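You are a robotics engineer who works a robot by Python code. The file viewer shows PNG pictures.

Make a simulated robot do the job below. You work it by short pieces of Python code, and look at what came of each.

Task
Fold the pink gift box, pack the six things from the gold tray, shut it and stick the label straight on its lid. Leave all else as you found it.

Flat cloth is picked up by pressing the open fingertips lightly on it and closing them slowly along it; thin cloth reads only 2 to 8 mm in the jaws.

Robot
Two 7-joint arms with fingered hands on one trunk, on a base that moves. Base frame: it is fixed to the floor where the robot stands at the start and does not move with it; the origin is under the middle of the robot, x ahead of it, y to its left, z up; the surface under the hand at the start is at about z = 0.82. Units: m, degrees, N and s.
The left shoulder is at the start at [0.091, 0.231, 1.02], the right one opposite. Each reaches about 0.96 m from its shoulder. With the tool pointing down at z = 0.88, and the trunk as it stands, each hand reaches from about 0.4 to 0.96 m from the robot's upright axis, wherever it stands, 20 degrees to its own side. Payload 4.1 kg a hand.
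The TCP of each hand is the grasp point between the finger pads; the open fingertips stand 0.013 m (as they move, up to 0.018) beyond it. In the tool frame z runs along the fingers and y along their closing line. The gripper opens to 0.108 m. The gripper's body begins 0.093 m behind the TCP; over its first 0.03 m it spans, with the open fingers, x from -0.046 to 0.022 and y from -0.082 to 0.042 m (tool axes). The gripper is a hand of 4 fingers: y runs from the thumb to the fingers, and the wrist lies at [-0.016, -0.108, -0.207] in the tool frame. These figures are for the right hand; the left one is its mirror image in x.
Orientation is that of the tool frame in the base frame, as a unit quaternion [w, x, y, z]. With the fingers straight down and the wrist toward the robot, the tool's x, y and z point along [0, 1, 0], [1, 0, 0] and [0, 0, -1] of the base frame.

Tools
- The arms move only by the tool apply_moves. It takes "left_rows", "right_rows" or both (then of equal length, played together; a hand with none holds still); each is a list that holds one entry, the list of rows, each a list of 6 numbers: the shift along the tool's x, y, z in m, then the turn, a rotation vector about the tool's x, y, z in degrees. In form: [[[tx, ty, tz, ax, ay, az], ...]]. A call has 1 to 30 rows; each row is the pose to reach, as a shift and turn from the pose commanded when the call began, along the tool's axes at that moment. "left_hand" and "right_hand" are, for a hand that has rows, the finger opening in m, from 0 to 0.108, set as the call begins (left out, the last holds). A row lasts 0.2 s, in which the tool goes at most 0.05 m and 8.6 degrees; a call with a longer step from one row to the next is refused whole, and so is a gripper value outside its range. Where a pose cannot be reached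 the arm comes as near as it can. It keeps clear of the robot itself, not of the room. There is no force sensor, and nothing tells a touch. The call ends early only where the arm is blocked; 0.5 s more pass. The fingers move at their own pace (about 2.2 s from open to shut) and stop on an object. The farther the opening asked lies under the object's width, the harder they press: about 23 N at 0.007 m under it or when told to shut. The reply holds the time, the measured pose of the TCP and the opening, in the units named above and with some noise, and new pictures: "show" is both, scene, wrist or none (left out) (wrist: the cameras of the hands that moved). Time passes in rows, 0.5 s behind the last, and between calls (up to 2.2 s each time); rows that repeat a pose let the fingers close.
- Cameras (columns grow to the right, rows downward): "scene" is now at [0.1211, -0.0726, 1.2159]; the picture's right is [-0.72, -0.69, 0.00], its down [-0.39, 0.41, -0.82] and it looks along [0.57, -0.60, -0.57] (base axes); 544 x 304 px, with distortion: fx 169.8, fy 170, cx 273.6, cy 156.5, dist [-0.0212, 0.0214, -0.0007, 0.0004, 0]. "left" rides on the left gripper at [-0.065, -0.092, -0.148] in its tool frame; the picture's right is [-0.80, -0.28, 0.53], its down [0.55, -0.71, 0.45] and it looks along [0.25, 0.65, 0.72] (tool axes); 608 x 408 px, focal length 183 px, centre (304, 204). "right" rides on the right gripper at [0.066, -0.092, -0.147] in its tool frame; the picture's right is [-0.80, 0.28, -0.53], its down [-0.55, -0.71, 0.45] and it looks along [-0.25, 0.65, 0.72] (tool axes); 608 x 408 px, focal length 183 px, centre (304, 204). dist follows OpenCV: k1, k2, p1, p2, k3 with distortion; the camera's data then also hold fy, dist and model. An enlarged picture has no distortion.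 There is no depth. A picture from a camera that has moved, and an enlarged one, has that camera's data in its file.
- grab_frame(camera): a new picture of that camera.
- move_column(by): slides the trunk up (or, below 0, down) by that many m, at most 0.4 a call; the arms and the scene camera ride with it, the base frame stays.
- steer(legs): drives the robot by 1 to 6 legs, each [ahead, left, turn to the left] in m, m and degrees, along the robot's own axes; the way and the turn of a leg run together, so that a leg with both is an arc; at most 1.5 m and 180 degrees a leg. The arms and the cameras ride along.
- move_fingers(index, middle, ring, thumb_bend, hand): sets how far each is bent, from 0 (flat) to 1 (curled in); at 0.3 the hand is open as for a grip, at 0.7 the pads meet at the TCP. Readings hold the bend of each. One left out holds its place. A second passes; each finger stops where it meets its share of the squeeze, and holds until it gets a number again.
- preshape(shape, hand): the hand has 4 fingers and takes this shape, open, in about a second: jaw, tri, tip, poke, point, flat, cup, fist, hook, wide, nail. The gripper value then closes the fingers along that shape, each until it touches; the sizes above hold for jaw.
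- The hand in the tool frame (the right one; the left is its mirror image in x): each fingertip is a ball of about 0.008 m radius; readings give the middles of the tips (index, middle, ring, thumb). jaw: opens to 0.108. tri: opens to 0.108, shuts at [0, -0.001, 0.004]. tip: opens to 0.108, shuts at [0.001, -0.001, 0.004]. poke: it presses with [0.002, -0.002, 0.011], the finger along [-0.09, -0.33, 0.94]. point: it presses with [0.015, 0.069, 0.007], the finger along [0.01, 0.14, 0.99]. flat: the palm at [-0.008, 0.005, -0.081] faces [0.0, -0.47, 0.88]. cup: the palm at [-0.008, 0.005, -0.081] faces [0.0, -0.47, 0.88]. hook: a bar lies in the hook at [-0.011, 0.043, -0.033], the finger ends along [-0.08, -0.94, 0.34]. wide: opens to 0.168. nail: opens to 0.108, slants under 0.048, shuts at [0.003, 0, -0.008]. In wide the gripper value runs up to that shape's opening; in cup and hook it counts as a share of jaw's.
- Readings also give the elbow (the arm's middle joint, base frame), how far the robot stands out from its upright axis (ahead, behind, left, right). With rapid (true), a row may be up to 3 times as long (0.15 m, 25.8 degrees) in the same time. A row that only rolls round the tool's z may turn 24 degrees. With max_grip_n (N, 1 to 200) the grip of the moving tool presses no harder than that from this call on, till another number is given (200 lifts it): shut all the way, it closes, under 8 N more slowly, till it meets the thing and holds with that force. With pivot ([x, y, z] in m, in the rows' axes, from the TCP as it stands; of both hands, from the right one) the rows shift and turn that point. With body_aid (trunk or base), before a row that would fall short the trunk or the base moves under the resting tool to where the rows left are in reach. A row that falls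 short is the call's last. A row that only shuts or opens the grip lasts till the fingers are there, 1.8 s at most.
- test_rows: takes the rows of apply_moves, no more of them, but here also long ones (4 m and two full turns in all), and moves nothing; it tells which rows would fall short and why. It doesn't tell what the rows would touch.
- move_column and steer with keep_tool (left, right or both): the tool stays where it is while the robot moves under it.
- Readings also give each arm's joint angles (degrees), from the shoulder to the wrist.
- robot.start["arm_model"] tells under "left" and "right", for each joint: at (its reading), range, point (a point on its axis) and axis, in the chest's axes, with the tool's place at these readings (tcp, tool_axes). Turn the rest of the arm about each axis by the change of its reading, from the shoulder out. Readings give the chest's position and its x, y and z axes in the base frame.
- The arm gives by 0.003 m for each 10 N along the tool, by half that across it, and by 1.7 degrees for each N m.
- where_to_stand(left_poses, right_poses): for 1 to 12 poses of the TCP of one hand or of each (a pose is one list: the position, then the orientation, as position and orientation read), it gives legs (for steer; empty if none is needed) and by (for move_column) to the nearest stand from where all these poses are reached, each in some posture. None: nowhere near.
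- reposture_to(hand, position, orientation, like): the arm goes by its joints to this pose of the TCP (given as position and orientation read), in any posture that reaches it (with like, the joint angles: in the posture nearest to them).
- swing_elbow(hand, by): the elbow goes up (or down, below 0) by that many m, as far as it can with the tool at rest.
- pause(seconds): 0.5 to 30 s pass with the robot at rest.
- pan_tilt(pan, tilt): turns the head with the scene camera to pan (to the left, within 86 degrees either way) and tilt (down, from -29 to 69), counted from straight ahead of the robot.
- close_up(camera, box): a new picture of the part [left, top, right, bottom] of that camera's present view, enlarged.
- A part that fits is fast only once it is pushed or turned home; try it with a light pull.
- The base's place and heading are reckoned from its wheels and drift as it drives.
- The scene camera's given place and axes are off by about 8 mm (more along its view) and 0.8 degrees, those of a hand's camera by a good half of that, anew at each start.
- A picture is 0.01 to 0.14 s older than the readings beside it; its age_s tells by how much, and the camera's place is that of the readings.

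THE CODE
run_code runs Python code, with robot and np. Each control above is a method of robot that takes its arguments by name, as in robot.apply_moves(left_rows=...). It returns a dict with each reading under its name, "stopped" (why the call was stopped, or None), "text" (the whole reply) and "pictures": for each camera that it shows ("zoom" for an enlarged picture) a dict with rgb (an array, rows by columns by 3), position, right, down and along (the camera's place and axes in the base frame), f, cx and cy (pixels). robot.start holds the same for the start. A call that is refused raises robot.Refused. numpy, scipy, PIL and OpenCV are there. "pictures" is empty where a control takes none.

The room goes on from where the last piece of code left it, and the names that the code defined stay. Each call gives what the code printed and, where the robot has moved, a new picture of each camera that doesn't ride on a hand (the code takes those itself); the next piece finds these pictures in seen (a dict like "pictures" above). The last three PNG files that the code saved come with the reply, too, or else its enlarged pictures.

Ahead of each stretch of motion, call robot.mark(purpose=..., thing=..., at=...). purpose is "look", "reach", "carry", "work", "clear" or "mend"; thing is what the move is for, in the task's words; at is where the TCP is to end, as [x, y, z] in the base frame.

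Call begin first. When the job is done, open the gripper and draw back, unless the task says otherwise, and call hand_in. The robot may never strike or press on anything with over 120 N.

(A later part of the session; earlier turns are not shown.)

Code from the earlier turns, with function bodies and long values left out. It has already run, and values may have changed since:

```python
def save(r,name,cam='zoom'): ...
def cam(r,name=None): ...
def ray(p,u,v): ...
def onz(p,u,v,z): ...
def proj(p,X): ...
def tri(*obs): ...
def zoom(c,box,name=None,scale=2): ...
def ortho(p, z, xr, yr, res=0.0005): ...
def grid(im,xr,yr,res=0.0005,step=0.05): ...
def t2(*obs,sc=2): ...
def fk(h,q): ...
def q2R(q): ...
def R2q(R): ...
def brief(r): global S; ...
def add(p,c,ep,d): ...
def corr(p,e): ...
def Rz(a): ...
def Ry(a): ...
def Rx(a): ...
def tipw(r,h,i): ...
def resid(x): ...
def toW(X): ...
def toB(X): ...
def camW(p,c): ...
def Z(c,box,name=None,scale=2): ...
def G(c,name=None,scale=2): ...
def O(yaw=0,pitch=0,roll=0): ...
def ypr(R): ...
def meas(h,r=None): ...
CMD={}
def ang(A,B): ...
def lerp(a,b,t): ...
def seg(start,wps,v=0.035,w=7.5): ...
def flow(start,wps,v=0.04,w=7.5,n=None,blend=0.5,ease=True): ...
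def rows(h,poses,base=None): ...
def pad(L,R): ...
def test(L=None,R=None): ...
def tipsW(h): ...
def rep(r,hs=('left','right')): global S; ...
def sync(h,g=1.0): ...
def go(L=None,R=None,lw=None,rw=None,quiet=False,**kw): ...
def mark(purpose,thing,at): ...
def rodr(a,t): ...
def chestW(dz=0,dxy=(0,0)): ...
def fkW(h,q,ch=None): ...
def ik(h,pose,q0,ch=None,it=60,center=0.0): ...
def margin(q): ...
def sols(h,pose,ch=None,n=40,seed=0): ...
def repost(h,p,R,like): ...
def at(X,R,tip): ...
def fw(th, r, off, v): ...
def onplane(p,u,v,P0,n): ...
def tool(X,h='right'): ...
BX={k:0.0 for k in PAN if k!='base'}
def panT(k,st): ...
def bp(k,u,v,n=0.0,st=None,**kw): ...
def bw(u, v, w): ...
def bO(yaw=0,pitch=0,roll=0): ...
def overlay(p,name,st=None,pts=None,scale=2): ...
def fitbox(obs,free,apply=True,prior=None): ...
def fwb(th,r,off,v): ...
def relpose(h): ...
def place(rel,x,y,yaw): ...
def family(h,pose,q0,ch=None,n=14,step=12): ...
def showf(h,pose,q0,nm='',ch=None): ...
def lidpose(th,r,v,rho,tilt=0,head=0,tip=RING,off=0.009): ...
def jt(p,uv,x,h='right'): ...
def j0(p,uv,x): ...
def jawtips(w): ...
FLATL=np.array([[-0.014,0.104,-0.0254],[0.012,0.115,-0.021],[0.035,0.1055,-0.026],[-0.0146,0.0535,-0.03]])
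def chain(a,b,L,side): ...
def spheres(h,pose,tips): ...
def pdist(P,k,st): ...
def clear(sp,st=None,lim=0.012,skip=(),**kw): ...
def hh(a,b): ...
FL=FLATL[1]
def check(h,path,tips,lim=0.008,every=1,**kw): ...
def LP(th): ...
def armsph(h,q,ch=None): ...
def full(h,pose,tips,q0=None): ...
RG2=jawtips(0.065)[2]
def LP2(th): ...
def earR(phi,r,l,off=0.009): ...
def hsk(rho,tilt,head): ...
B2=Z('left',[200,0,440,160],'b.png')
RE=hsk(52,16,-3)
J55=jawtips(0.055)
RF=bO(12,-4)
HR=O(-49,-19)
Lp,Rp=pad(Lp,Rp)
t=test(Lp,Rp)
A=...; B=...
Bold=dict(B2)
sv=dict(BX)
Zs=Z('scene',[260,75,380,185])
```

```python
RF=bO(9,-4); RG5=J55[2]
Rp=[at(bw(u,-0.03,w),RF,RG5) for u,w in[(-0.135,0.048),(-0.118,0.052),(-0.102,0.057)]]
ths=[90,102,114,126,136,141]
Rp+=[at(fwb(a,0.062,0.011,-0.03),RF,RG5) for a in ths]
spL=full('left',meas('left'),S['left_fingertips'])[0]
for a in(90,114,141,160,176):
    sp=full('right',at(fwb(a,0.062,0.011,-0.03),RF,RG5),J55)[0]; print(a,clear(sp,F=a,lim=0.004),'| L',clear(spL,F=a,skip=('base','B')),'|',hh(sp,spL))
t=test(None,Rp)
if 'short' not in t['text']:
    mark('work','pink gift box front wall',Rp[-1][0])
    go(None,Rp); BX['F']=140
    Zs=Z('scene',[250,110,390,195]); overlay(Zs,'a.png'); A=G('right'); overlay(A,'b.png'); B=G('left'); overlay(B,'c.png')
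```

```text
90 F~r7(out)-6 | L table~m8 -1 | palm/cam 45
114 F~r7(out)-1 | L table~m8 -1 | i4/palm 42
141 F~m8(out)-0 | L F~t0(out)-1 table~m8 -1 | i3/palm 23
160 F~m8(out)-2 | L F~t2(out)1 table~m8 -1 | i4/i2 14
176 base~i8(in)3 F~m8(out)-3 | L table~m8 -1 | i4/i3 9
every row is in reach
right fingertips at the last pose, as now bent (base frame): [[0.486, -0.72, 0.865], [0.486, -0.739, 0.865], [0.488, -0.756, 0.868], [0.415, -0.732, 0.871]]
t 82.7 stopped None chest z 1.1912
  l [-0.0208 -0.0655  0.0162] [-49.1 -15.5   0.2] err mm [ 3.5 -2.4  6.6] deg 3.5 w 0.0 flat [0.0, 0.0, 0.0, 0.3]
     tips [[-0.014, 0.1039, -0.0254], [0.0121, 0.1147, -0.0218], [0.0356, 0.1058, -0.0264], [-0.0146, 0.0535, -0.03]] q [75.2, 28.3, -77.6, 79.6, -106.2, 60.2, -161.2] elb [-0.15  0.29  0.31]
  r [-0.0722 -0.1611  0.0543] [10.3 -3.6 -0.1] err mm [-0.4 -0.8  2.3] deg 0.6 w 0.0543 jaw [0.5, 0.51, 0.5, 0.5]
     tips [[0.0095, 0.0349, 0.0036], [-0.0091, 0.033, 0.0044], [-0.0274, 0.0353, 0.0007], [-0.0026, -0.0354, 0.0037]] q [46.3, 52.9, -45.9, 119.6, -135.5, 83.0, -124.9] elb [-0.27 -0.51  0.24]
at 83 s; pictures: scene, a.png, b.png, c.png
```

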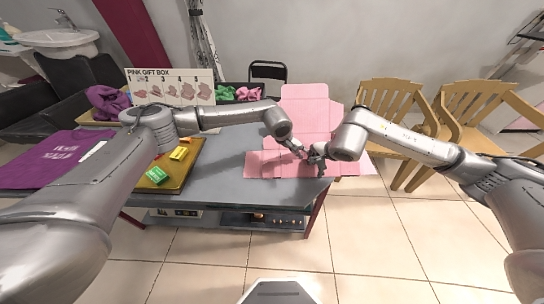

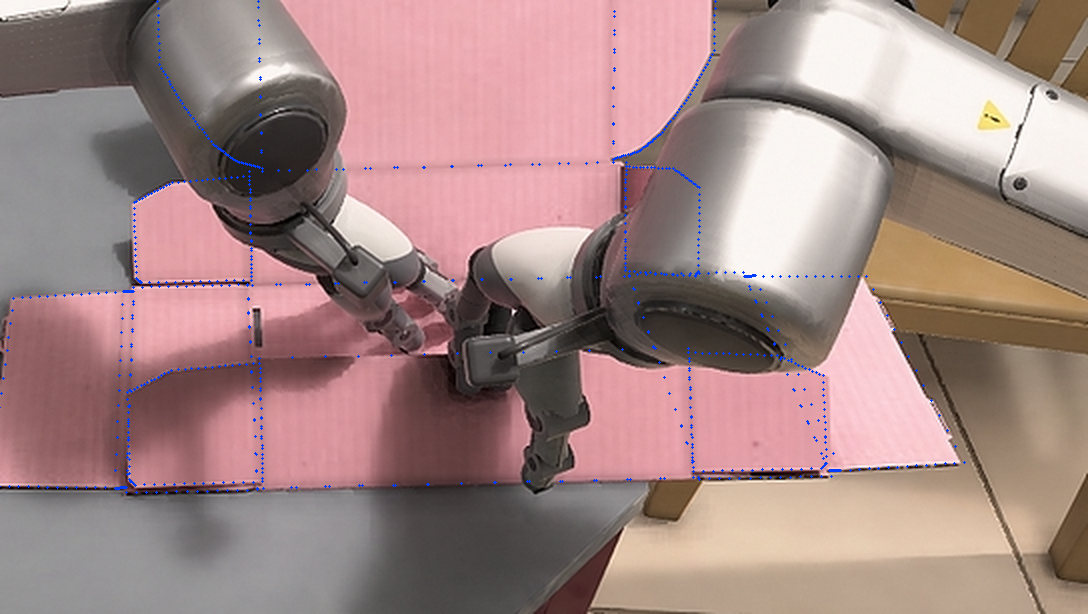

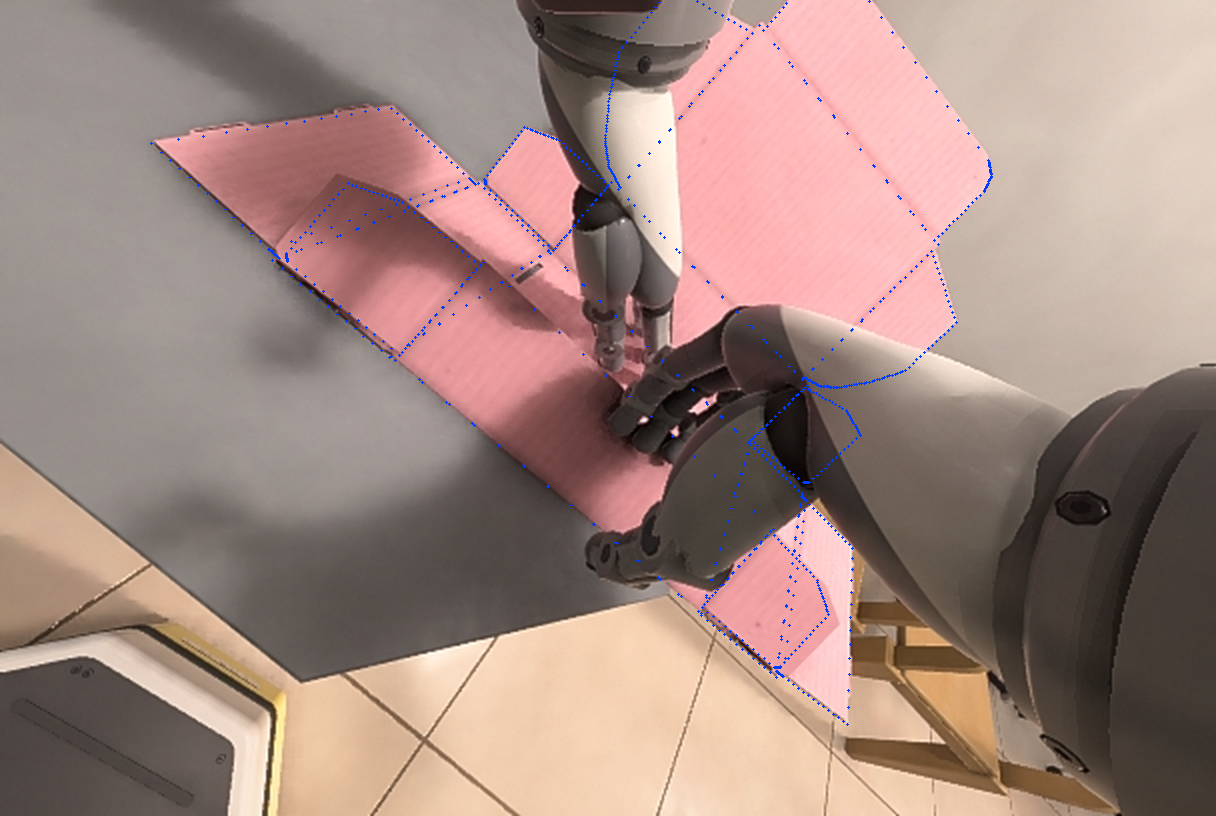

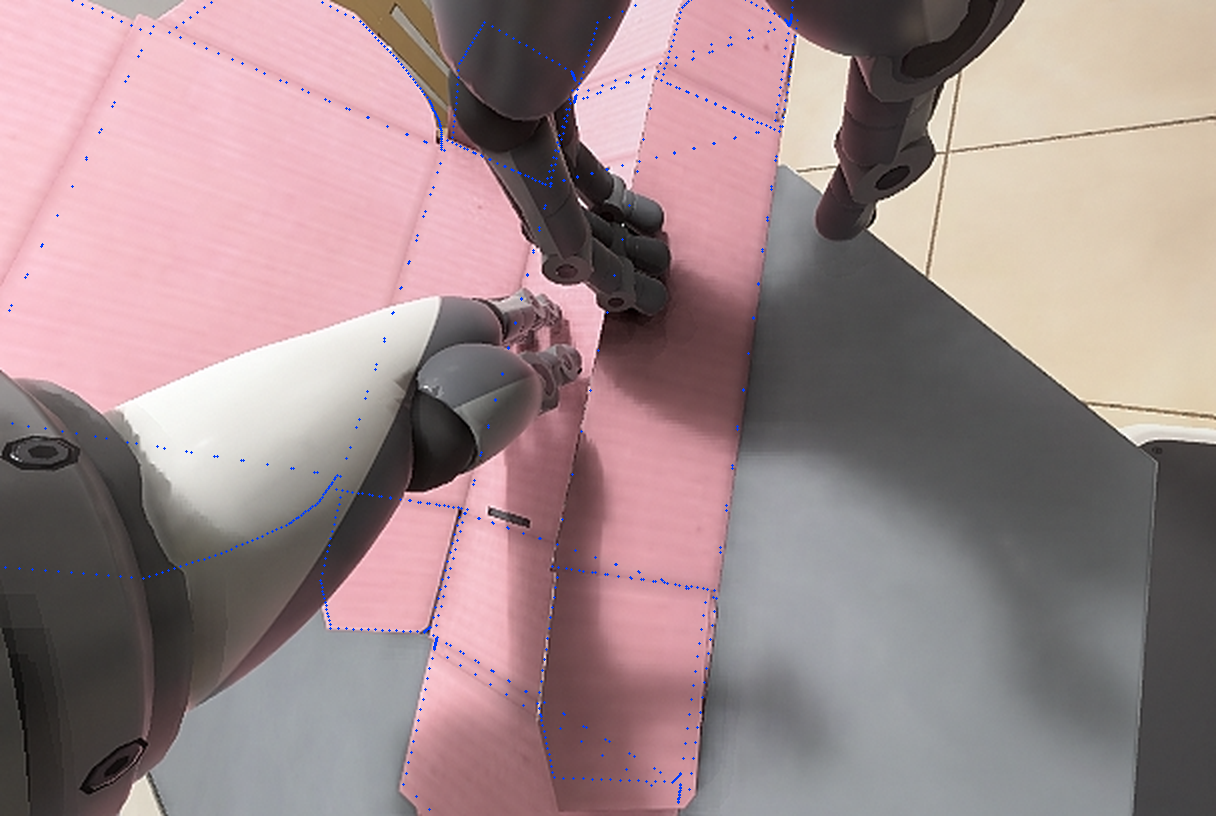

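```python
Rp=[at(fwb(a,0.060,0.012,-0.034),RF,RG5) for a in(150,160,169,175,177)]
XL=CMD['left'][0]+CMD['left'][1]@FL
Lp=flow(CMD['left'],[at(XL+[0.001,0.001,0.002],O(-47,-27),FL)],n=3)
Rp=[CMD['right']]+Rp
t=test(Lp,Rp)
if 'short' not in t['text']:
    mark('work','pink gift box front wall',Rp[-1][0])
    go(Lp,Rp); BX['F']=176
    B=G('left'); overlay(B,'c.png')
    r=robot.pause(seconds=2)
    Rp=[at(fwb(a,0.060,0.012,-0.034),RF,RG5) for a in(170,156,140,124,108,94)]+[at(bw(u,-0.04,0.056),RF,RG5) for u in(-0.108,-0.128)]
    mark('clear','pink gift box front wall',Rp[-1][0])
    go(None,Rp); BX['F']=82
    Zs=Z('scene',[250,110,390,195]); overlay(Zs,'a.png'); B=G('left'); overlay(B,'b.png')
```

```text
every row is in reach
left fingertips at the last pose, as now bent (base frame): [[0.56, -0.738, 0.824], [0.585, -0.731, 0.816], [0.602, -0.713, 0.823], [0.536, -0.703, 0.85]]
right fingertips at the last pose, as now bent (base frame): [[0.503, -0.726, 0.833], [0.501, -0.744, 0.833], [0.504, -0.762, 0.836], [0.433, -0.739, 0.839]]
t 84.6 stopped stopped in row 6 (right hand): the arm was blocked; the commanded pose is now the measured one chest z 1.1904
  l [-0.0149 -0.0714  0.0357] [-47.  -22.1  -0.1] err mm [ 8.6 -3.6  8.2] deg 4.9 w 0.0 flat [0.0, 0.04, 0.0, 0.3]
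     tips [[-0.014, 0.1039, -0.0254], [0.0146, 0.1074, -0.0141], [0.0356, 0.1058, -0.0264], [-0.0146, 0.0535, -0.03]] q [78.5, 24.7, -77.5, 72.7, -100.9, 67.2, -163.1] elb [-0.14  0.26  0.33]
  r [-0.0545 -0.1602  0.0456] [10.5  0.2 -0.9] err mm [-0.8  3.8 26. ] deg 4.4 w 0.0532 jaw [0.48, 0.48, 0.46, 0.53]
     tips [[0.0074, 0.0368, 0.0052], [-0.0116, 0.0369, 0.0054], [-0.028, 0.0392, 0.0026], [-0.0025, -0.0338, 0.0032]] q [45.2, 52.1, -46.2, 118.8, -140.5, 80.3, -125.4] elb [-0.27 -0.51  0.23]
Traceback (most recent call last):
  File "code67", line 9, in <module>
    go(Lp,Rp); BX['F']=176
    ~~^^^^^^^
  File "code15", line 84, in go
    if r['stopped']: raise RuntimeError('stopped: '+str(r['stopped']))
                     ^^^^^^^^^^^^^^^^^^^^^^^^^^^^^^^^^^^^^^^^^^^^^^^^^
RuntimeError: stopped: stopped in row 6 (right hand): the arm was blocked; the commanded pose is now the measured one
at 85 s; pictures: scene
```

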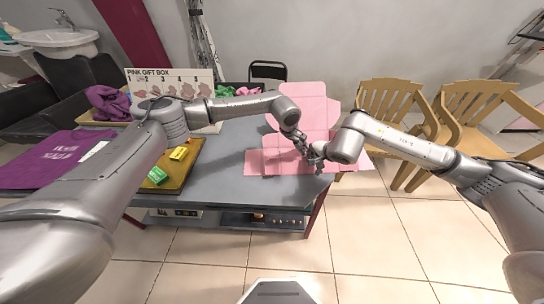

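```python
print(S['text'][:600])
BX['F']=147
Zs=Z('scene',[270,130,350,185]); overlay(Zs,'a.png'); B=G('left'); overlay(B,'c.png'); A=Z('right',[200,100,420,300]); overlay(A,'b.png')
print(tipsW('right'),tipsW('left'))
```

```text
clock: 84.6
left_position: [0.5214, -0.6501, 0.8557]
left_orientation: [-0.183, 0.939, 0.284, -0.056]
left_grip_width: 0.0
left_shape: flat
left_bend: [0.0, 0.04, 0.0, 0.3]
left_fingertips: [[-0.014, 0.1039, -0.0254], [0.0146, 0.1074, -0.0141], [0.0356, 0.1058, -0.0264], [-0.0146, 0.0535, -0.03]]
left_joint angles: [78.5, 24.7, -77.5, 72.7, -100.9, 67.2, -163.1]
left_elbow: [0.4491, -0.3022, 1.1495]
right_position: [0.468, -0.7314, 0.8656]
right_orientation: [0.007, 0.7, 0.714, -0.004]
right_grip_width: 0.0532
right_shape: jaw
right_bend: [0.48, 0.48, 0.46, 0.53]
right_fingertips: [[0.0074, 0.
[[-0.0196 -0.1464  0.0404]
 [-0.016  -0.165   0.0405]
 [-0.0108 -0.1807  0.0436]
 [-0.0872 -0.1689  0.0423]] [[ 0.047  -0.1583  0.0202]
 [ 0.0672 -0.1381  0.0084]
 [ 0.0847 -0.1261  0.0204]
 [ 0.0159 -0.1258  0.0434]]
at 85 s; pictures: a.png, c.png, b.png
```

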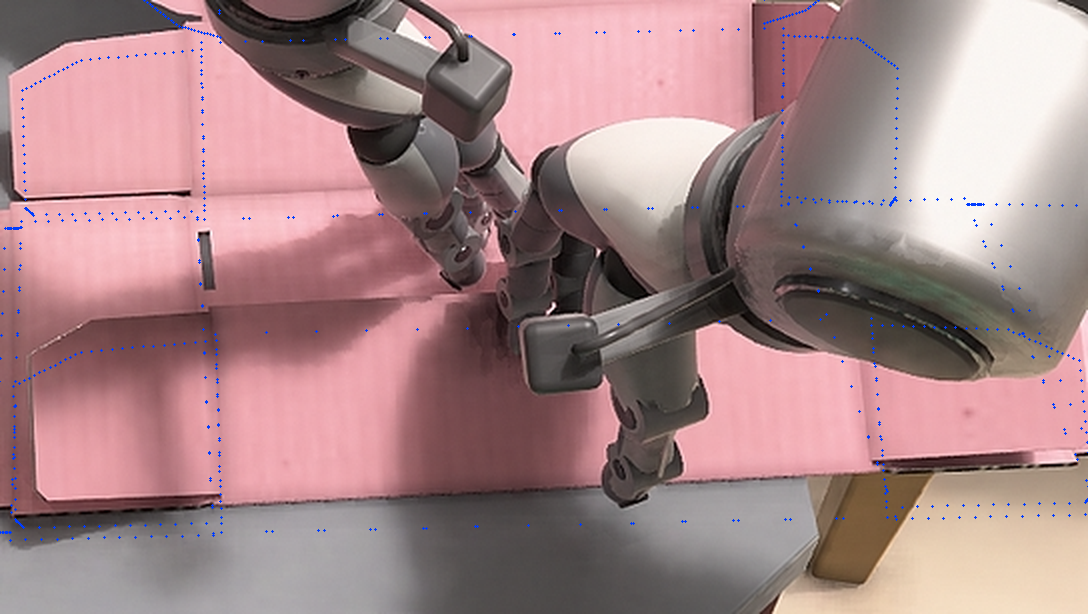

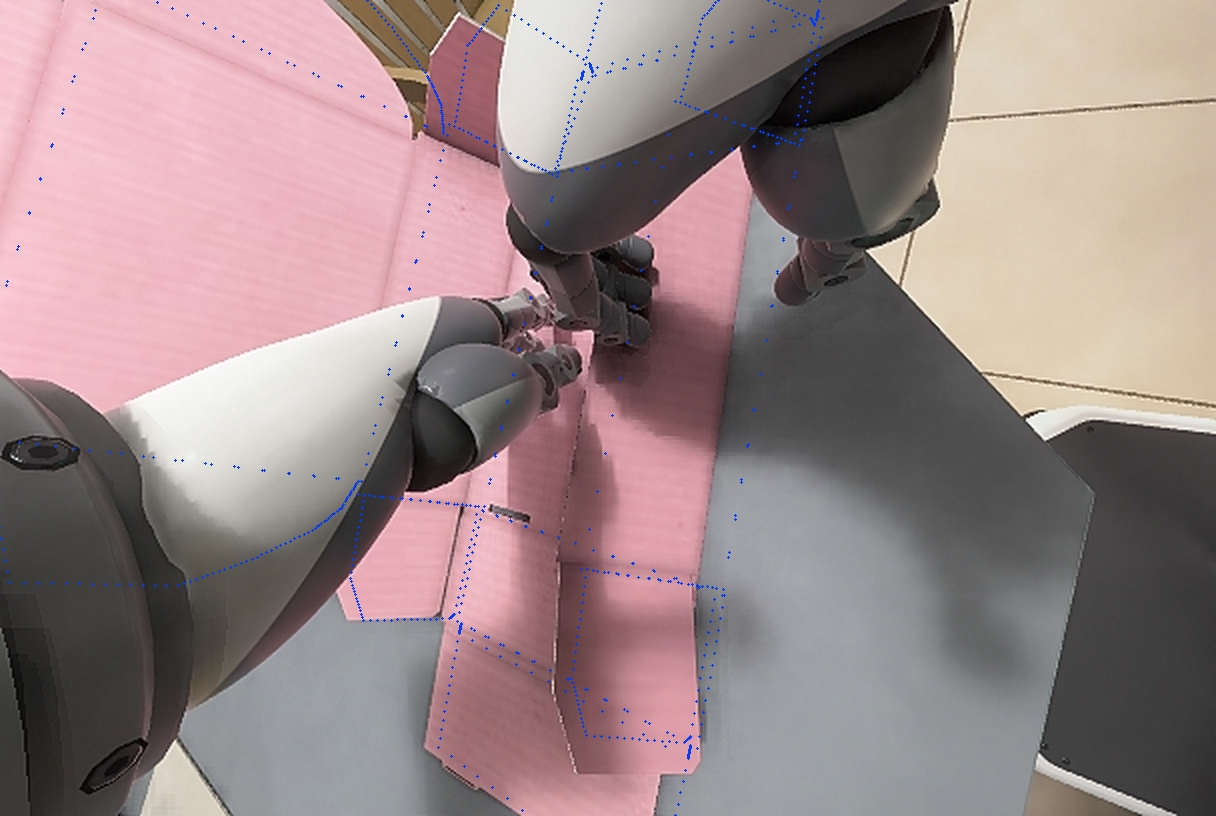

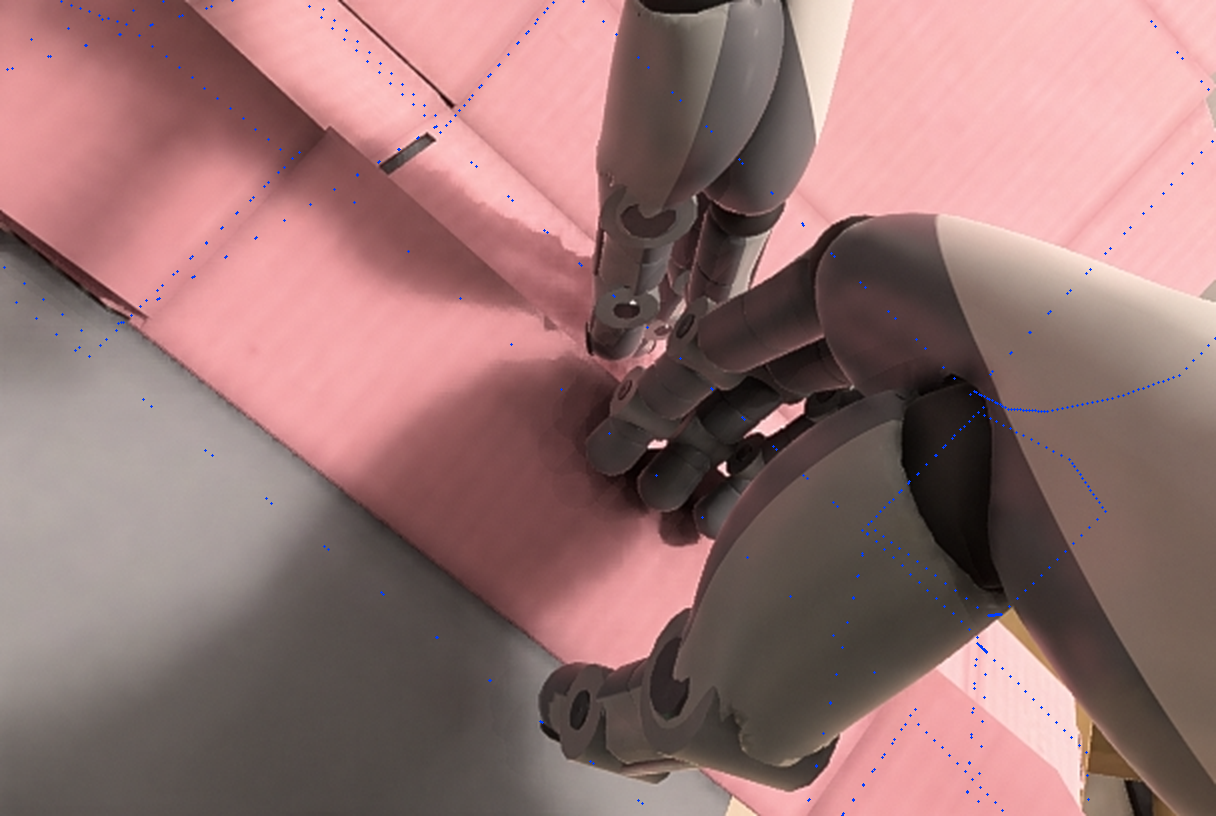

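```python
def truecmd(h):
    def f(d):
        r=robot.test_rows(**{h+'_rows':[[[*d,0,0,0]]]}); k=[k for k in r if k.startswith(h+' fingertips')][0]; return toW(np.array(r[k]))
    T0=f([0,0,0]); ax=[(f(list(map(float,d)))-f(list(map(float,-d)))).mean(0)/4 for d in np.eye(3)*2]
    U,_,V=np.linalg.svd(np.array(ax).T); R=U@V
    return (T0-np.array(S[h+'_fingertips'])@R.T).mean(0),R
for h in('left','right'):
    P=truecmd(h); print(h,P[0],ypr(P[1]),'tracked',CMD[h][0],ypr(CMD[h][1]),'meas',meas(h)[0],ypr(meas(h)[1]))
st=fitbox([(Zs,'base',.0589,.1175,204,232),(Zs,'F',-.1525,.121,210,308),(Zs,'eFL',-.135,.196,28,357),(Zs,'eBL',.135,.196,10,77),(Zs,'sR',-.0805,-.198,1077,463),(B,'eFL',-.135,.196,577,772),(B,'iL',.0736,.2755,425,747),(B,'base',.0589,.1175,490,510),(B,'B',.153,-.121,420,134),(B,'eBR',.135,-.196,458,14),(A,'F',-.1525,.121,329,127),(A,'base',.0589,.1175,432,137)],['x','y','yaw','B','F'])
```

```text
Traceback (most recent call last):
  File "code69", line 9, in <module>
    P=truecmd(h); print(h,P[0],ypr(P[1]),'tracked',CMD[h][0],ypr(CMD[h][1]),'meas',meas(h)[0],ypr(meas(h)[1]))
  File "code69", line 5, in truecmd
    T0=f([0,0,0]); ax=[(f(list(map(float,d)))-f(list(map(float,-d)))).mean(0)/4 for d in np.eye(3)*2]
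                        ~^^^^^^^^^^^^^^^^^^^^
  File "code69", line 4, in f
    r=robot.test_rows(**{h+'_rows':[[[*d,0,0,0]]]}); k=[k for k in r if k.startswith(h+' fingertips')][0]; return toW(np.array(r[k]))
Refused: 2.0 is not a number from -1.5 to 1.5
at 85 s; pictures: scene
```

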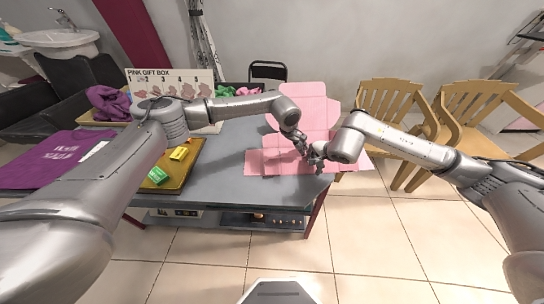

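```python
def truecmd(h):
    def f(d):
        r=robot.test_rows(**{h+'_rows':[[[*d,0,0,0]]]}); k=[k for k in r if k.startswith(h+' fingertips')][0]; return toW(np.array(r[k]))
    T0=f([0,0,0]); ax=[(f(list(map(float,d)))-T0).mean(0) for d in np.eye(3)]
    U,_,V=np.linalg.svd(np.array(ax).T); R=U@V
    return (T0-np.array(S[h+'_fingertips'])@R.T).mean(0),R
for h in('left','right'):
    P=truecmd(h); print(h,P[0],ypr(P[1]),'tracked',CMD[h][0],ypr(CMD[h][1]),'meas',meas(h)[0],ypr(meas(h)[1]))
st=fitbox([(Zs,'base',.0589,.1175,204,232),(Zs,'F',-.1525,.121,210,308),(Zs,'eFL',-.135,.196,28,357),(Zs,'eBL',.135,.196,10,77),(Zs,'sR',-.0805,-.198,1077,463),(B,'eFL',-.135,.196,577,772),(B,'iL',.0736,.2755,425,747),(B,'base',.0589,.1175,490,510),(B,'B',.153,-.121,420,134),(B,'eBR',.135,-.196,458,14),(A,'F',-.1525,.121,329,127),(A,'base',.0589,.1175,432,137)],['x','y','yaw','B','F'])
```

```text
left [-0.0208 -0.0702  0.0325] [-47.3 -24.3  -0.1] tracked [-0.0235 -0.0677  0.0275] [-47. -27.   0.] meas [-0.0149 -0.0714  0.0357] [-47.  -22.1  -0.1]
right [-0.0559 -0.1588  0.0414] [10.6 -1.  -0.5] tracked [-0.0537 -0.164   0.0196] [10. -4.  0.] meas [-0.0545 -0.1602  0.0456] [10.5  0.2 -0.9]
{'x': np.float64(0.0235), 'y': np.float64(-0.1503), 'yaw': np.float64(3.1), 'B': np.float64(47.8), 'F': np.float64(126.7)} res mm [1.5 3.1 5.9 1.8 2.8 4.6 1.8 1.6 2.2 3.5 5.9 1. ]
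at 85 s; pictures: scene
```

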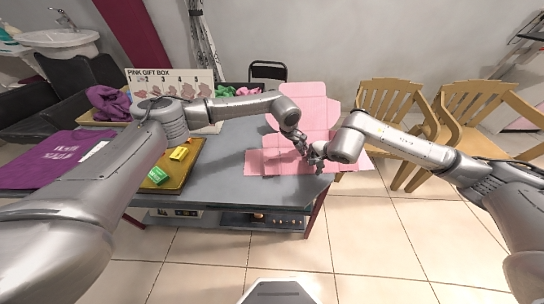

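```python
for h in('left','right'): CMD[h]=truecmd(h)
ob=[(Zs,'base',.0589,.1175,204,232),(Zs,'F',-.1525,.121,210,308),(Zs,'eFL',-.135,.196,28,357),(Zs,'eBL',.135,.196,10,77),(Zs,'sR',-.0805,-.198,1077,463),(Zs,'F',-.0795,.121,220,505),(B,'eFL',-.135,.196,577,772),(B,'F',-.0795,.121,695,576),(B,'iL',.0736,.2755,425,747),(B,'base',.0589,.1175,490,510),(B,'B',.153,-.121,420,134),(B,'eBR',.135,-.196,458,14),(A,'F',-.1525,.121,329,127),(A,'base',.0589,.1175,432,137),(A,'F',-.0795,.121,143,327)]
st=fitbox(ob,['x','y','yaw','B','F','z','rx','ry','eBR'],apply=False)
print('top-left corner',t2((Zs,210,308),(A,329,127),(B,559,562)),'crease-left',t2((Zs,220,505),(A,143,327),(B,695,576)),'slot',t2((Zs,204,232),(A,432,137),(B,490,510)))
R_,t_=panT('F',st); print((tipsW('right')-t_)@R_)
B2=Z('left',[230,100,400,213],'a.png')
```

```text
{'x': np.float64(0.0228), 'y': np.float64(-0.15), 'yaw': np.float64(3.1), 'B': np.float64(46.1), 'F': np.float64(128.1), 'z': np.float64(0.0027), 'rx': np.float64(0.2), 'ry': np.float64(-0.4), 'eBR': np.float64(71.4)} res mm [1.7 3.1 5.9 2.9 1.9 2.4 4.3 1.1 1.1 0.8 2.3 1.2 5.9 0.2 1.4]
top-left corner (array([-0.003 , -0.0293,  0.043 ]), [0.0007, 0.0009, 0.0007]) crease-left (array([-0.0613, -0.0317, -0.0007]), [0.0008, 0.0012, 0.0005]) slot (array([ 0.0759, -0.0287,  0.0023]), [0.0009, 0.0006, 0.0006])
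[[-0.1327  0.0061  0.0062]
 [-0.1343 -0.0127  0.0081]
 [-0.1395 -0.0286  0.0097]
 [-0.0922 -0.0127 -0.0494]]
at 85 s; pictures: scene, a.png
```

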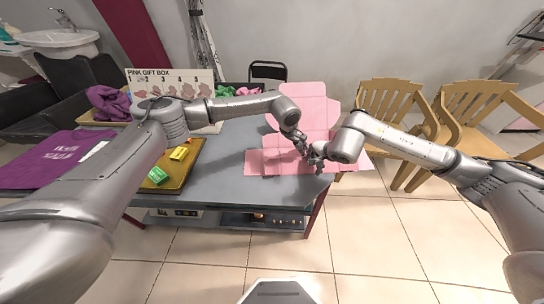

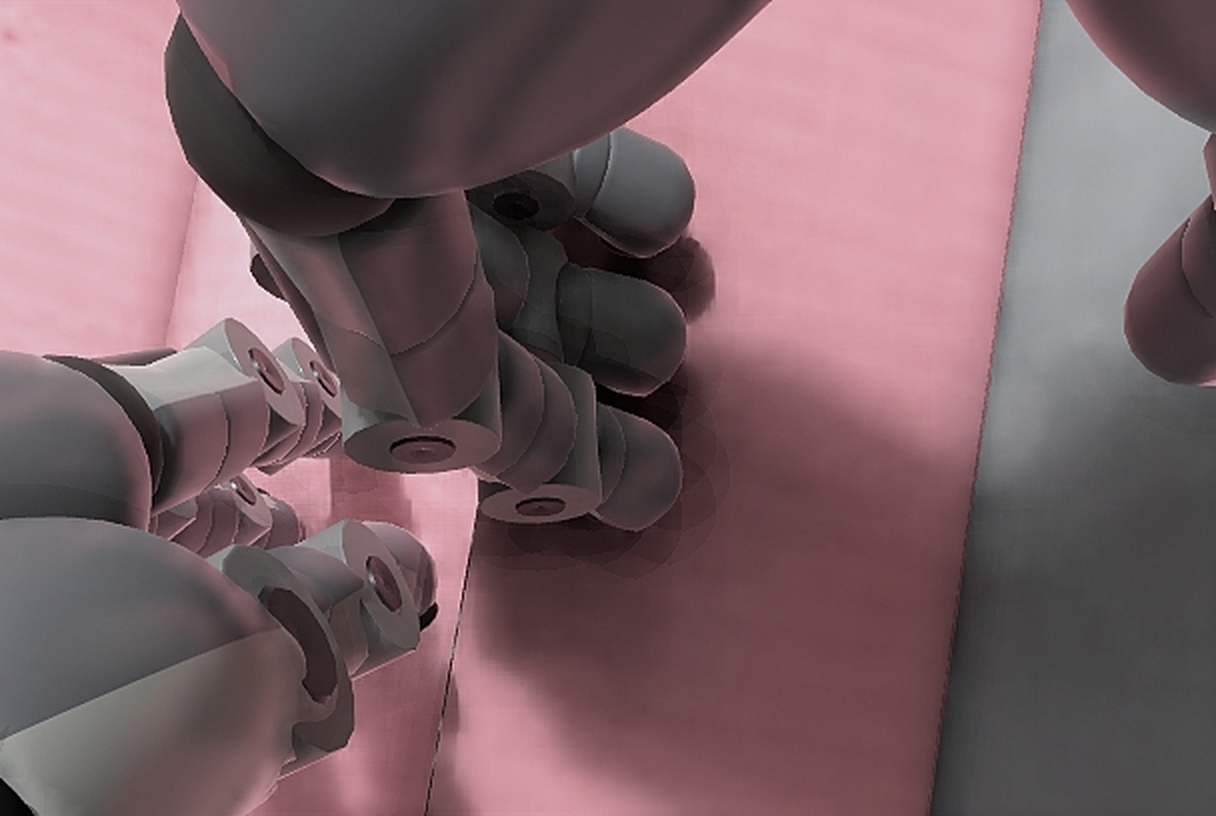

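```python
BX.update(x=0.0215,y=-0.150,yaw=3.1,F=143,B=47.5,eBR=73)
mark('work','pink gift box front wall',CMD['right'][0])
r=robot.pause(seconds=5); rep(r)
RF=bO(7,-3)
Rp=[at(fwb(a,0.057,0.012,-0.03),RF,RG5) for a in(140,130,116,102,90)]+[at(bw(u,-0.04,0.052),RF,RG5) for u in(-0.110,-0.130,-0.142)]
t=test(None,Rp)
if 'short' not in t['text']:
    mark('clear','pink gift box front wall',Rp[-1][0])
    go(None,Rp); BX['F']=72
    Zs=Z('scene',[250,110,390,195]); overlay(Zs,'a.png'); B=G('left'); overlay(B,'b.png')
```

```text
t 90.2 stopped None chest z 1.1924
  l [-0.0196 -0.0712  0.0343] [-47.5 -23.4  -0.3] err mm [ 1.1 -1.1  1.8] deg 0.9 w 0.0 flat [0.0, 0.0, 0.0, 0.3]
     tips [[-0.014, 0.1039, -0.0254], [0.012, 0.1148, -0.021], [0.0356, 0.1058, -0.0264], [-0.0146, 0.0535, -0.03]] q [78.5, 24.3, -77.7, 72.3, -100.2, 68.0, -163.9] elb [-0.14  0.26  0.33]
  r [-0.0539 -0.1593  0.0432] [10.6 -0.5 -0.5] err mm [ 2.  -0.6  1.8] deg 0.5 w 0.0482 jaw [0.52, 0.52, 0.52, 0.52]
     tips [[0.0081, 0.0319, 0.0036], [-0.0096, 0.0321, 0.0036], [-0.0276, 0.0323, 0.0013], [-0.0025, -0.0338, 0.0032]] q [45.1, 52.1, -46.2, 118.2, -139.8, 80.0, -125.8] elb [-0.27 -0.5   0.23]
every row is in reach
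right fingertips at the last pose, as now bent (base frame): [[0.397, -0.722, 0.868], [0.397, -0.74, 0.868], [0.398, -0.759, 0.871], [0.332, -0.735, 0.872]]
t 92.9 stopped None chest z 1.193
  l [-0.0191 -0.0711  0.0342] [-47.5 -23.3  -0.2] err mm [ 1.6 -1.   1.7] deg 1.1 w 0.0 flat [0.0, 0.0, 0.0, 0.3]
     tips [[-0.014, 0.1039, -0.0254], [0.0119, 0.1146, -0.0216], [0.0356, 0.1058, -0.0264], [-0.0146, 0.0535, -0.03]] q [78.4, 24.4, -77.7, 72.4, -100.4, 67.8, -163.8] elb [-0.14  0.26  0.33]
  r [-0.1569 -0.176   0.0522] [10.1 -3.  -0.1] err mm [ 0.6  0.2 -1.6] deg 0.1 w 0.0483 jaw [0.52, 0.52, 0.52, 0.52]
     tips [[0.0081, 0.0319, 0.0036], [-0.0099, 0.0321, 0.0045], [-0.0276, 0.0323, 0.0013], [-0.0025, -0.0338, 0.0032]] q [40.2, 57.4, -45.0, 135.3, -138.8, 87.9, -116.9] elb [-0.31 -0.54  0.24]
at 93 s; pictures: scene, a.png, b.png
```

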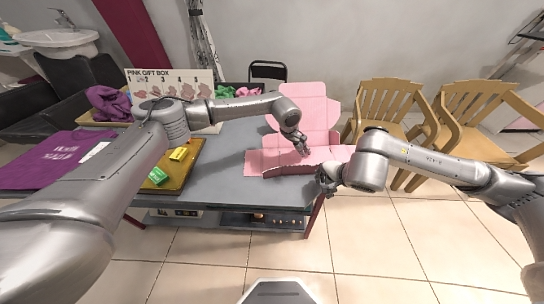

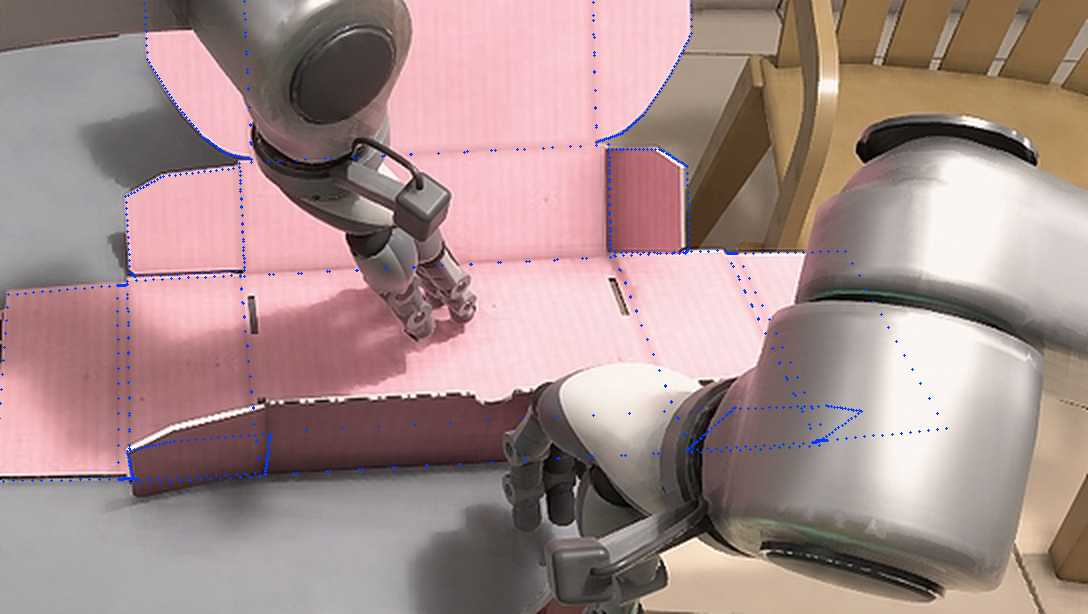

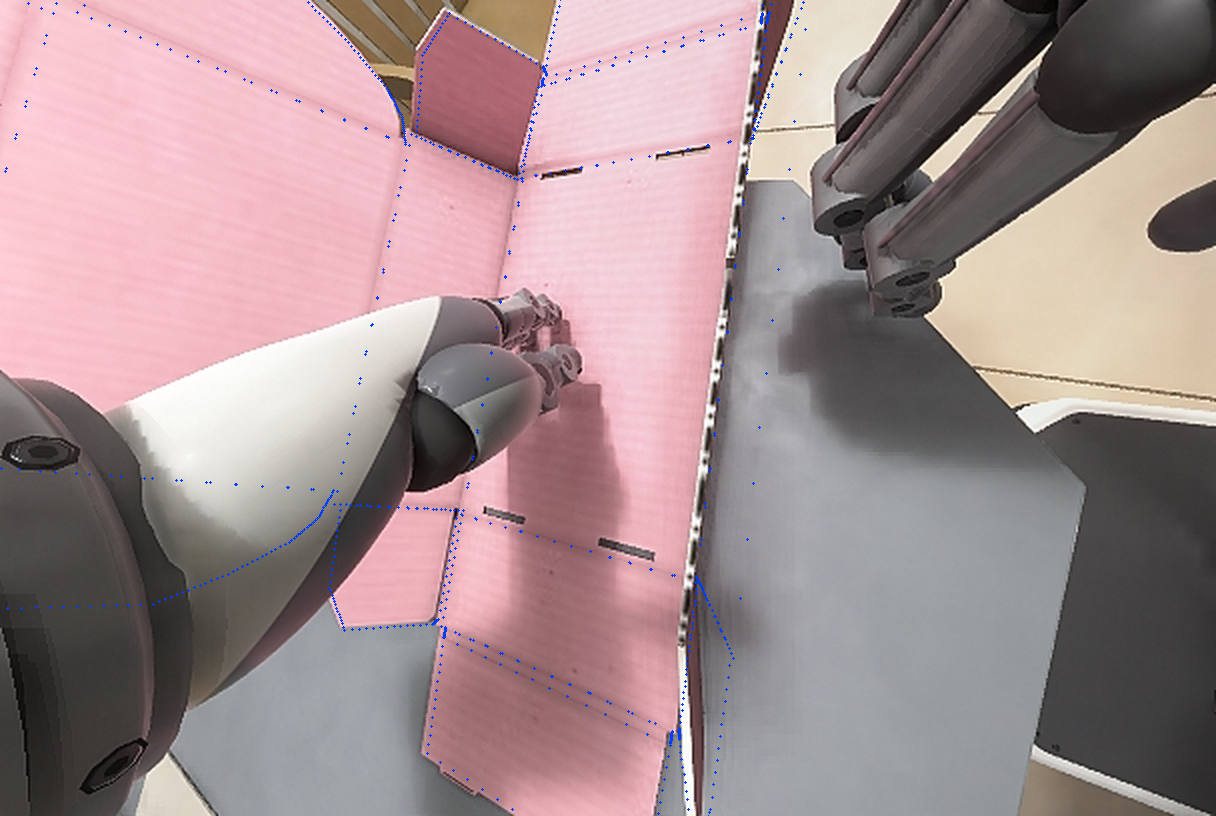

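```python
BX.update(F=86,eFL=-10)
A=G('right'); 
st=fitbox([(Zs,'base',.0589,.1175,252,296),(Zs,'base',.0589,-.1175,613,279),(Zs,'F',-.1525,.121,262,404),(Zs,'eFL',-.135,.196,130,451),(Zs,'eBL',.135,.196,126,195),(Zs,'B',.153,-.121,607,144),(Zs,'eBR',.135,-.196,683,166),(B,'base',.0589,-.1175,541,177),(B,'base',-.0582,-.1175,709,149),(B,'base',-.0582,.1175,654,557),(B,'iL',.0736,.2755,421,751),(B,'eBR',.135,-.196,445,9),(B,'F',-.1525,.121,681,645)],['x','y','yaw','B','F','eFL','eBR'])
BX['eFR']=BX['eFL']
J53=jawtips(0.053); J38=jawtips(0.038)
def earF(phi,r,l,off=0.010,side=-1): return bp('eFR' if side<0 else 'eFL',-0.0795-r,(0.121+l)*side,-off,**{('eFR' if side<0 else 'eFL'):phi})
RE=bO(4,-2)
for phi,J in[(-10,J53),(20,J53),(50,J53),(80,J53),(95,J53),(108,J53),(120,jawtips(0.046)),(132,jawtips(0.04)),(142,jawtips(0.034))]:
    P=at(earF(phi,0.032,0.056,0.011),RE,J[0]); sp,q,e=full('right',P,J); print(phi,np.round(q),round(e,4),clear(sp,eFR=phi,lim=0.01))
LH=at(bw(0.025,-0.02,0.008),O(-45,-10),FL); sp,q,e=full('left',LH,FLATL); print(np.round(q),clear(sp,skip=('base',)),hh(sp,full('right',P,J)[0]))
overlay(A,'a.png')
```

```text
{'x': np.float64(0.0232), 'y': np.float64(-0.15), 'yaw': np.float64(2.8), 'B': np.float64(47.3), 'F': np.float64(83.2), 'eFL': np.float64(-11.0), 'eBR': np.float64(74.4)} res mm [0.5 0.8 2.6 0.7 1.  1.3 1.2 3.1 3.1 0.4 1.6 2.1 0.1]
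-10 [  28.   81.  -40.  122. -128.   57. -132.] 0.0003 eFR~i6(in)-7
20 [  31.   78.  -40.  117. -125.   57. -136.] 0.0 eFR~i6(in)-8
50 [  35.   74.  -41.  113. -125.   60. -137.] 0.0003 eFR~i6(out)-8
80 [  38.   70.  -42.  112. -127.   63. -137.] 0.0001 eFR~i6(out)-2
95 [  39.   68.  -42.  112. -128.   65. -135.] 0.0 eFR~i6(out)1
108 [  40.   66.  -42.  112. -130.   67. -134.] 0.0 F~t3(out)4 eFR~i8(out)1
120 [  40.   65.  -43.  113. -131.   69. -133.] 0.0 F~t3(out)-5 eFR~t3(in)-2
132 [  41.   63.  -43.  114. -132.   70. -131.] 0.0 F~t3(out)-6 eFR~i8(out)1
142 [  41.   62.  -43.  114. -133.   71. -130.] 0.0 F~t3(out)-6 eFR~i8(out)1
[  75.   28.  -80.   86. -115.   57. -147.] F~tb2(in)10 table~m8 0 cam/cam 54
at 93 s; pictures: a.png
```

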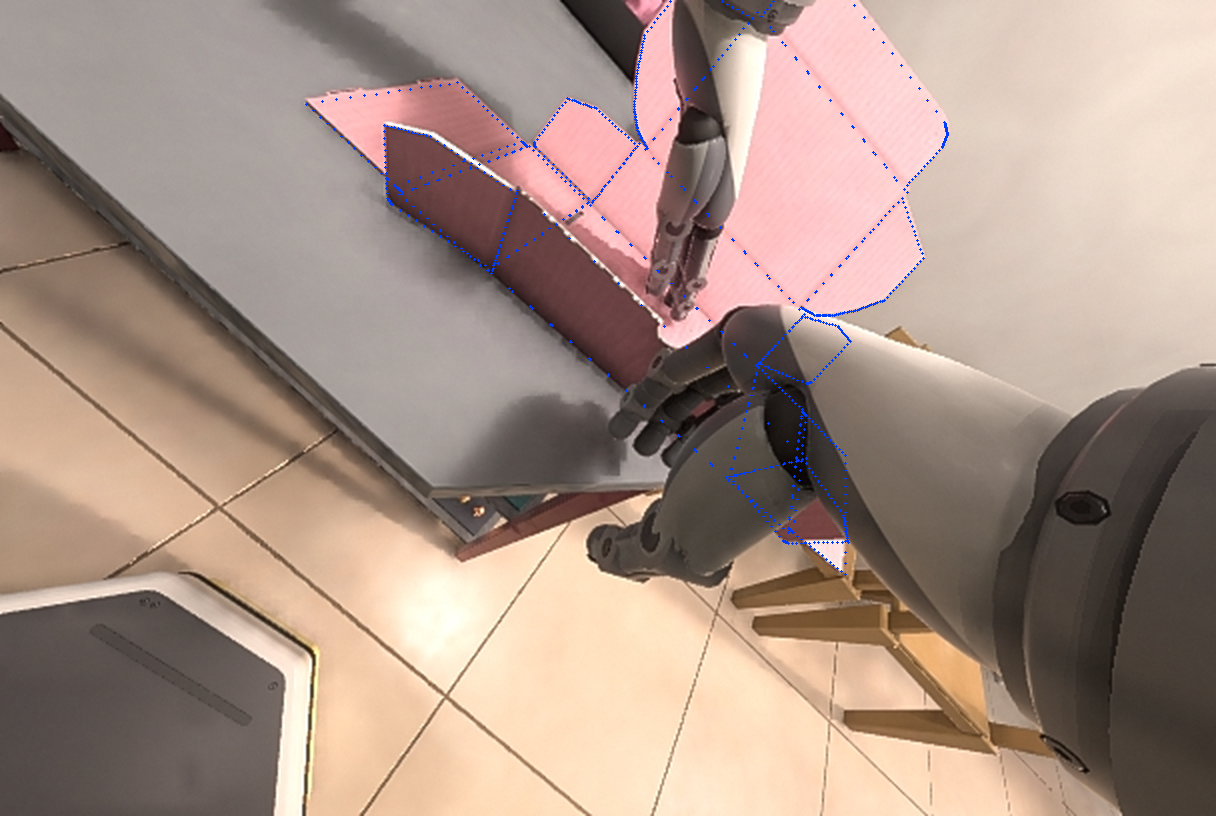

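```python
LH=at(bw(0.025,-0.02,-0.005),O(-45,-10),FL)
XL=CMD['left'][0]+CMD['left'][1]@FL
Lp=flow(CMD['left'],[at(XL+[-0.002,-0.002,0.014],O(-47,-22),FL),at(bw(0.025,-0.018,0.022),O(-45,-10),FL),LH],v=0.016)
Rp=flow(CMD['right'],[at(earF(-10,0.036,0.03,0.04),bO(6,4),J53[0]),at(earF(-10,0.032,0.056,0.022),bO(6,8),J53[0])],v=0.03,n=len(Lp))
Rp+=[at(earF(a,0.032,0.056,o),bO(4,p_),J53[0]) for a,o,p_ in[(0,.011,8),(18,.011,8),(38,.012,6),(58,.012,4),(78,.012,1),(96,.011,-1),(110,.011,-2),(118,.011,-2)]]
R2=[at(earF(a,0.032,0.056,0.011),RE,jawtips(w)[0]) for a,w in[(126,.047),(134,.042),(139,.04)]]
check('right',Rp[:len(Lp)],J53)
t=test(Lp,Rp+R2)
if 'short' not in t['text']:
    mark('work','pink gift box right front ear',R2[-1][0])
    go(Lp,Rp,rw=0.053,quiet=True); go(None,R2,rw=0.04); BX['eFR']=138
    Zs=Z('scene',[270,120,390,195]); overlay(Zs,'a.png'); B=G('left'); overlay(B,'b.png'); A=G('right'); overlay(A,'c.png')
```

```text
r 5 eFR~r6(out)5
every row is in reach
left fingertips at the last pose, as now bent (base frame): [[0.543, -0.763, 0.822], [0.569, -0.755, 0.815], [0.584, -0.736, 0.822], [0.514, -0.724, 0.835]]
right fingertips at the last pose, as now bent (base frame): [[0.504, -0.816, 0.858], [0.503, -0.835, 0.858], [0.503, -0.853, 0.861], [0.439, -0.825, 0.862]]
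t 96.6 stopped None chest z 1.1936
t 97.8 stopped None chest z 1.1936
  l [-0.0386 -0.0967  0.0003] [-44.9  -7.1   0.1] err mm [ 3.3 -2.1  6. ] deg 2.9 w 0.0 flat [0.0, 0.0, 0.0, 0.3]
     tips [[-0.014, 0.1039, -0.0254], [0.0122, 0.1156, -0.0217], [0.0353, 0.1054, -0.0258], [-0.0146, 0.0535, -0.03]] q [73.7, 27.7, -79.0, 86.8, -119.0, 54.6, -144.7] elb [-0.15  0.29  0.3 ]
  r [-0.0363 -0.2506  0.0426] [ 6.6 -1.9 -0.1] err mm [ 0.9 -0.8 -1.4] deg 0.3 w 0.037 jaw [0.6, 0.58, 0.57, 0.57]
     tips [[0.0081, 0.0216, 0.0027], [-0.0097, 0.0249, 0.0034], [-0.0274, 0.0252, 0.0008], [-0.0016, -0.0211, 0.0024]] q [42.8, 63.9, -45.9, 114.0, -132.3, 69.5, -129.3] elb [-0.32 -0.56  0.28]
at 98 s; pictures: scene, a.png, b.png, c.png
```

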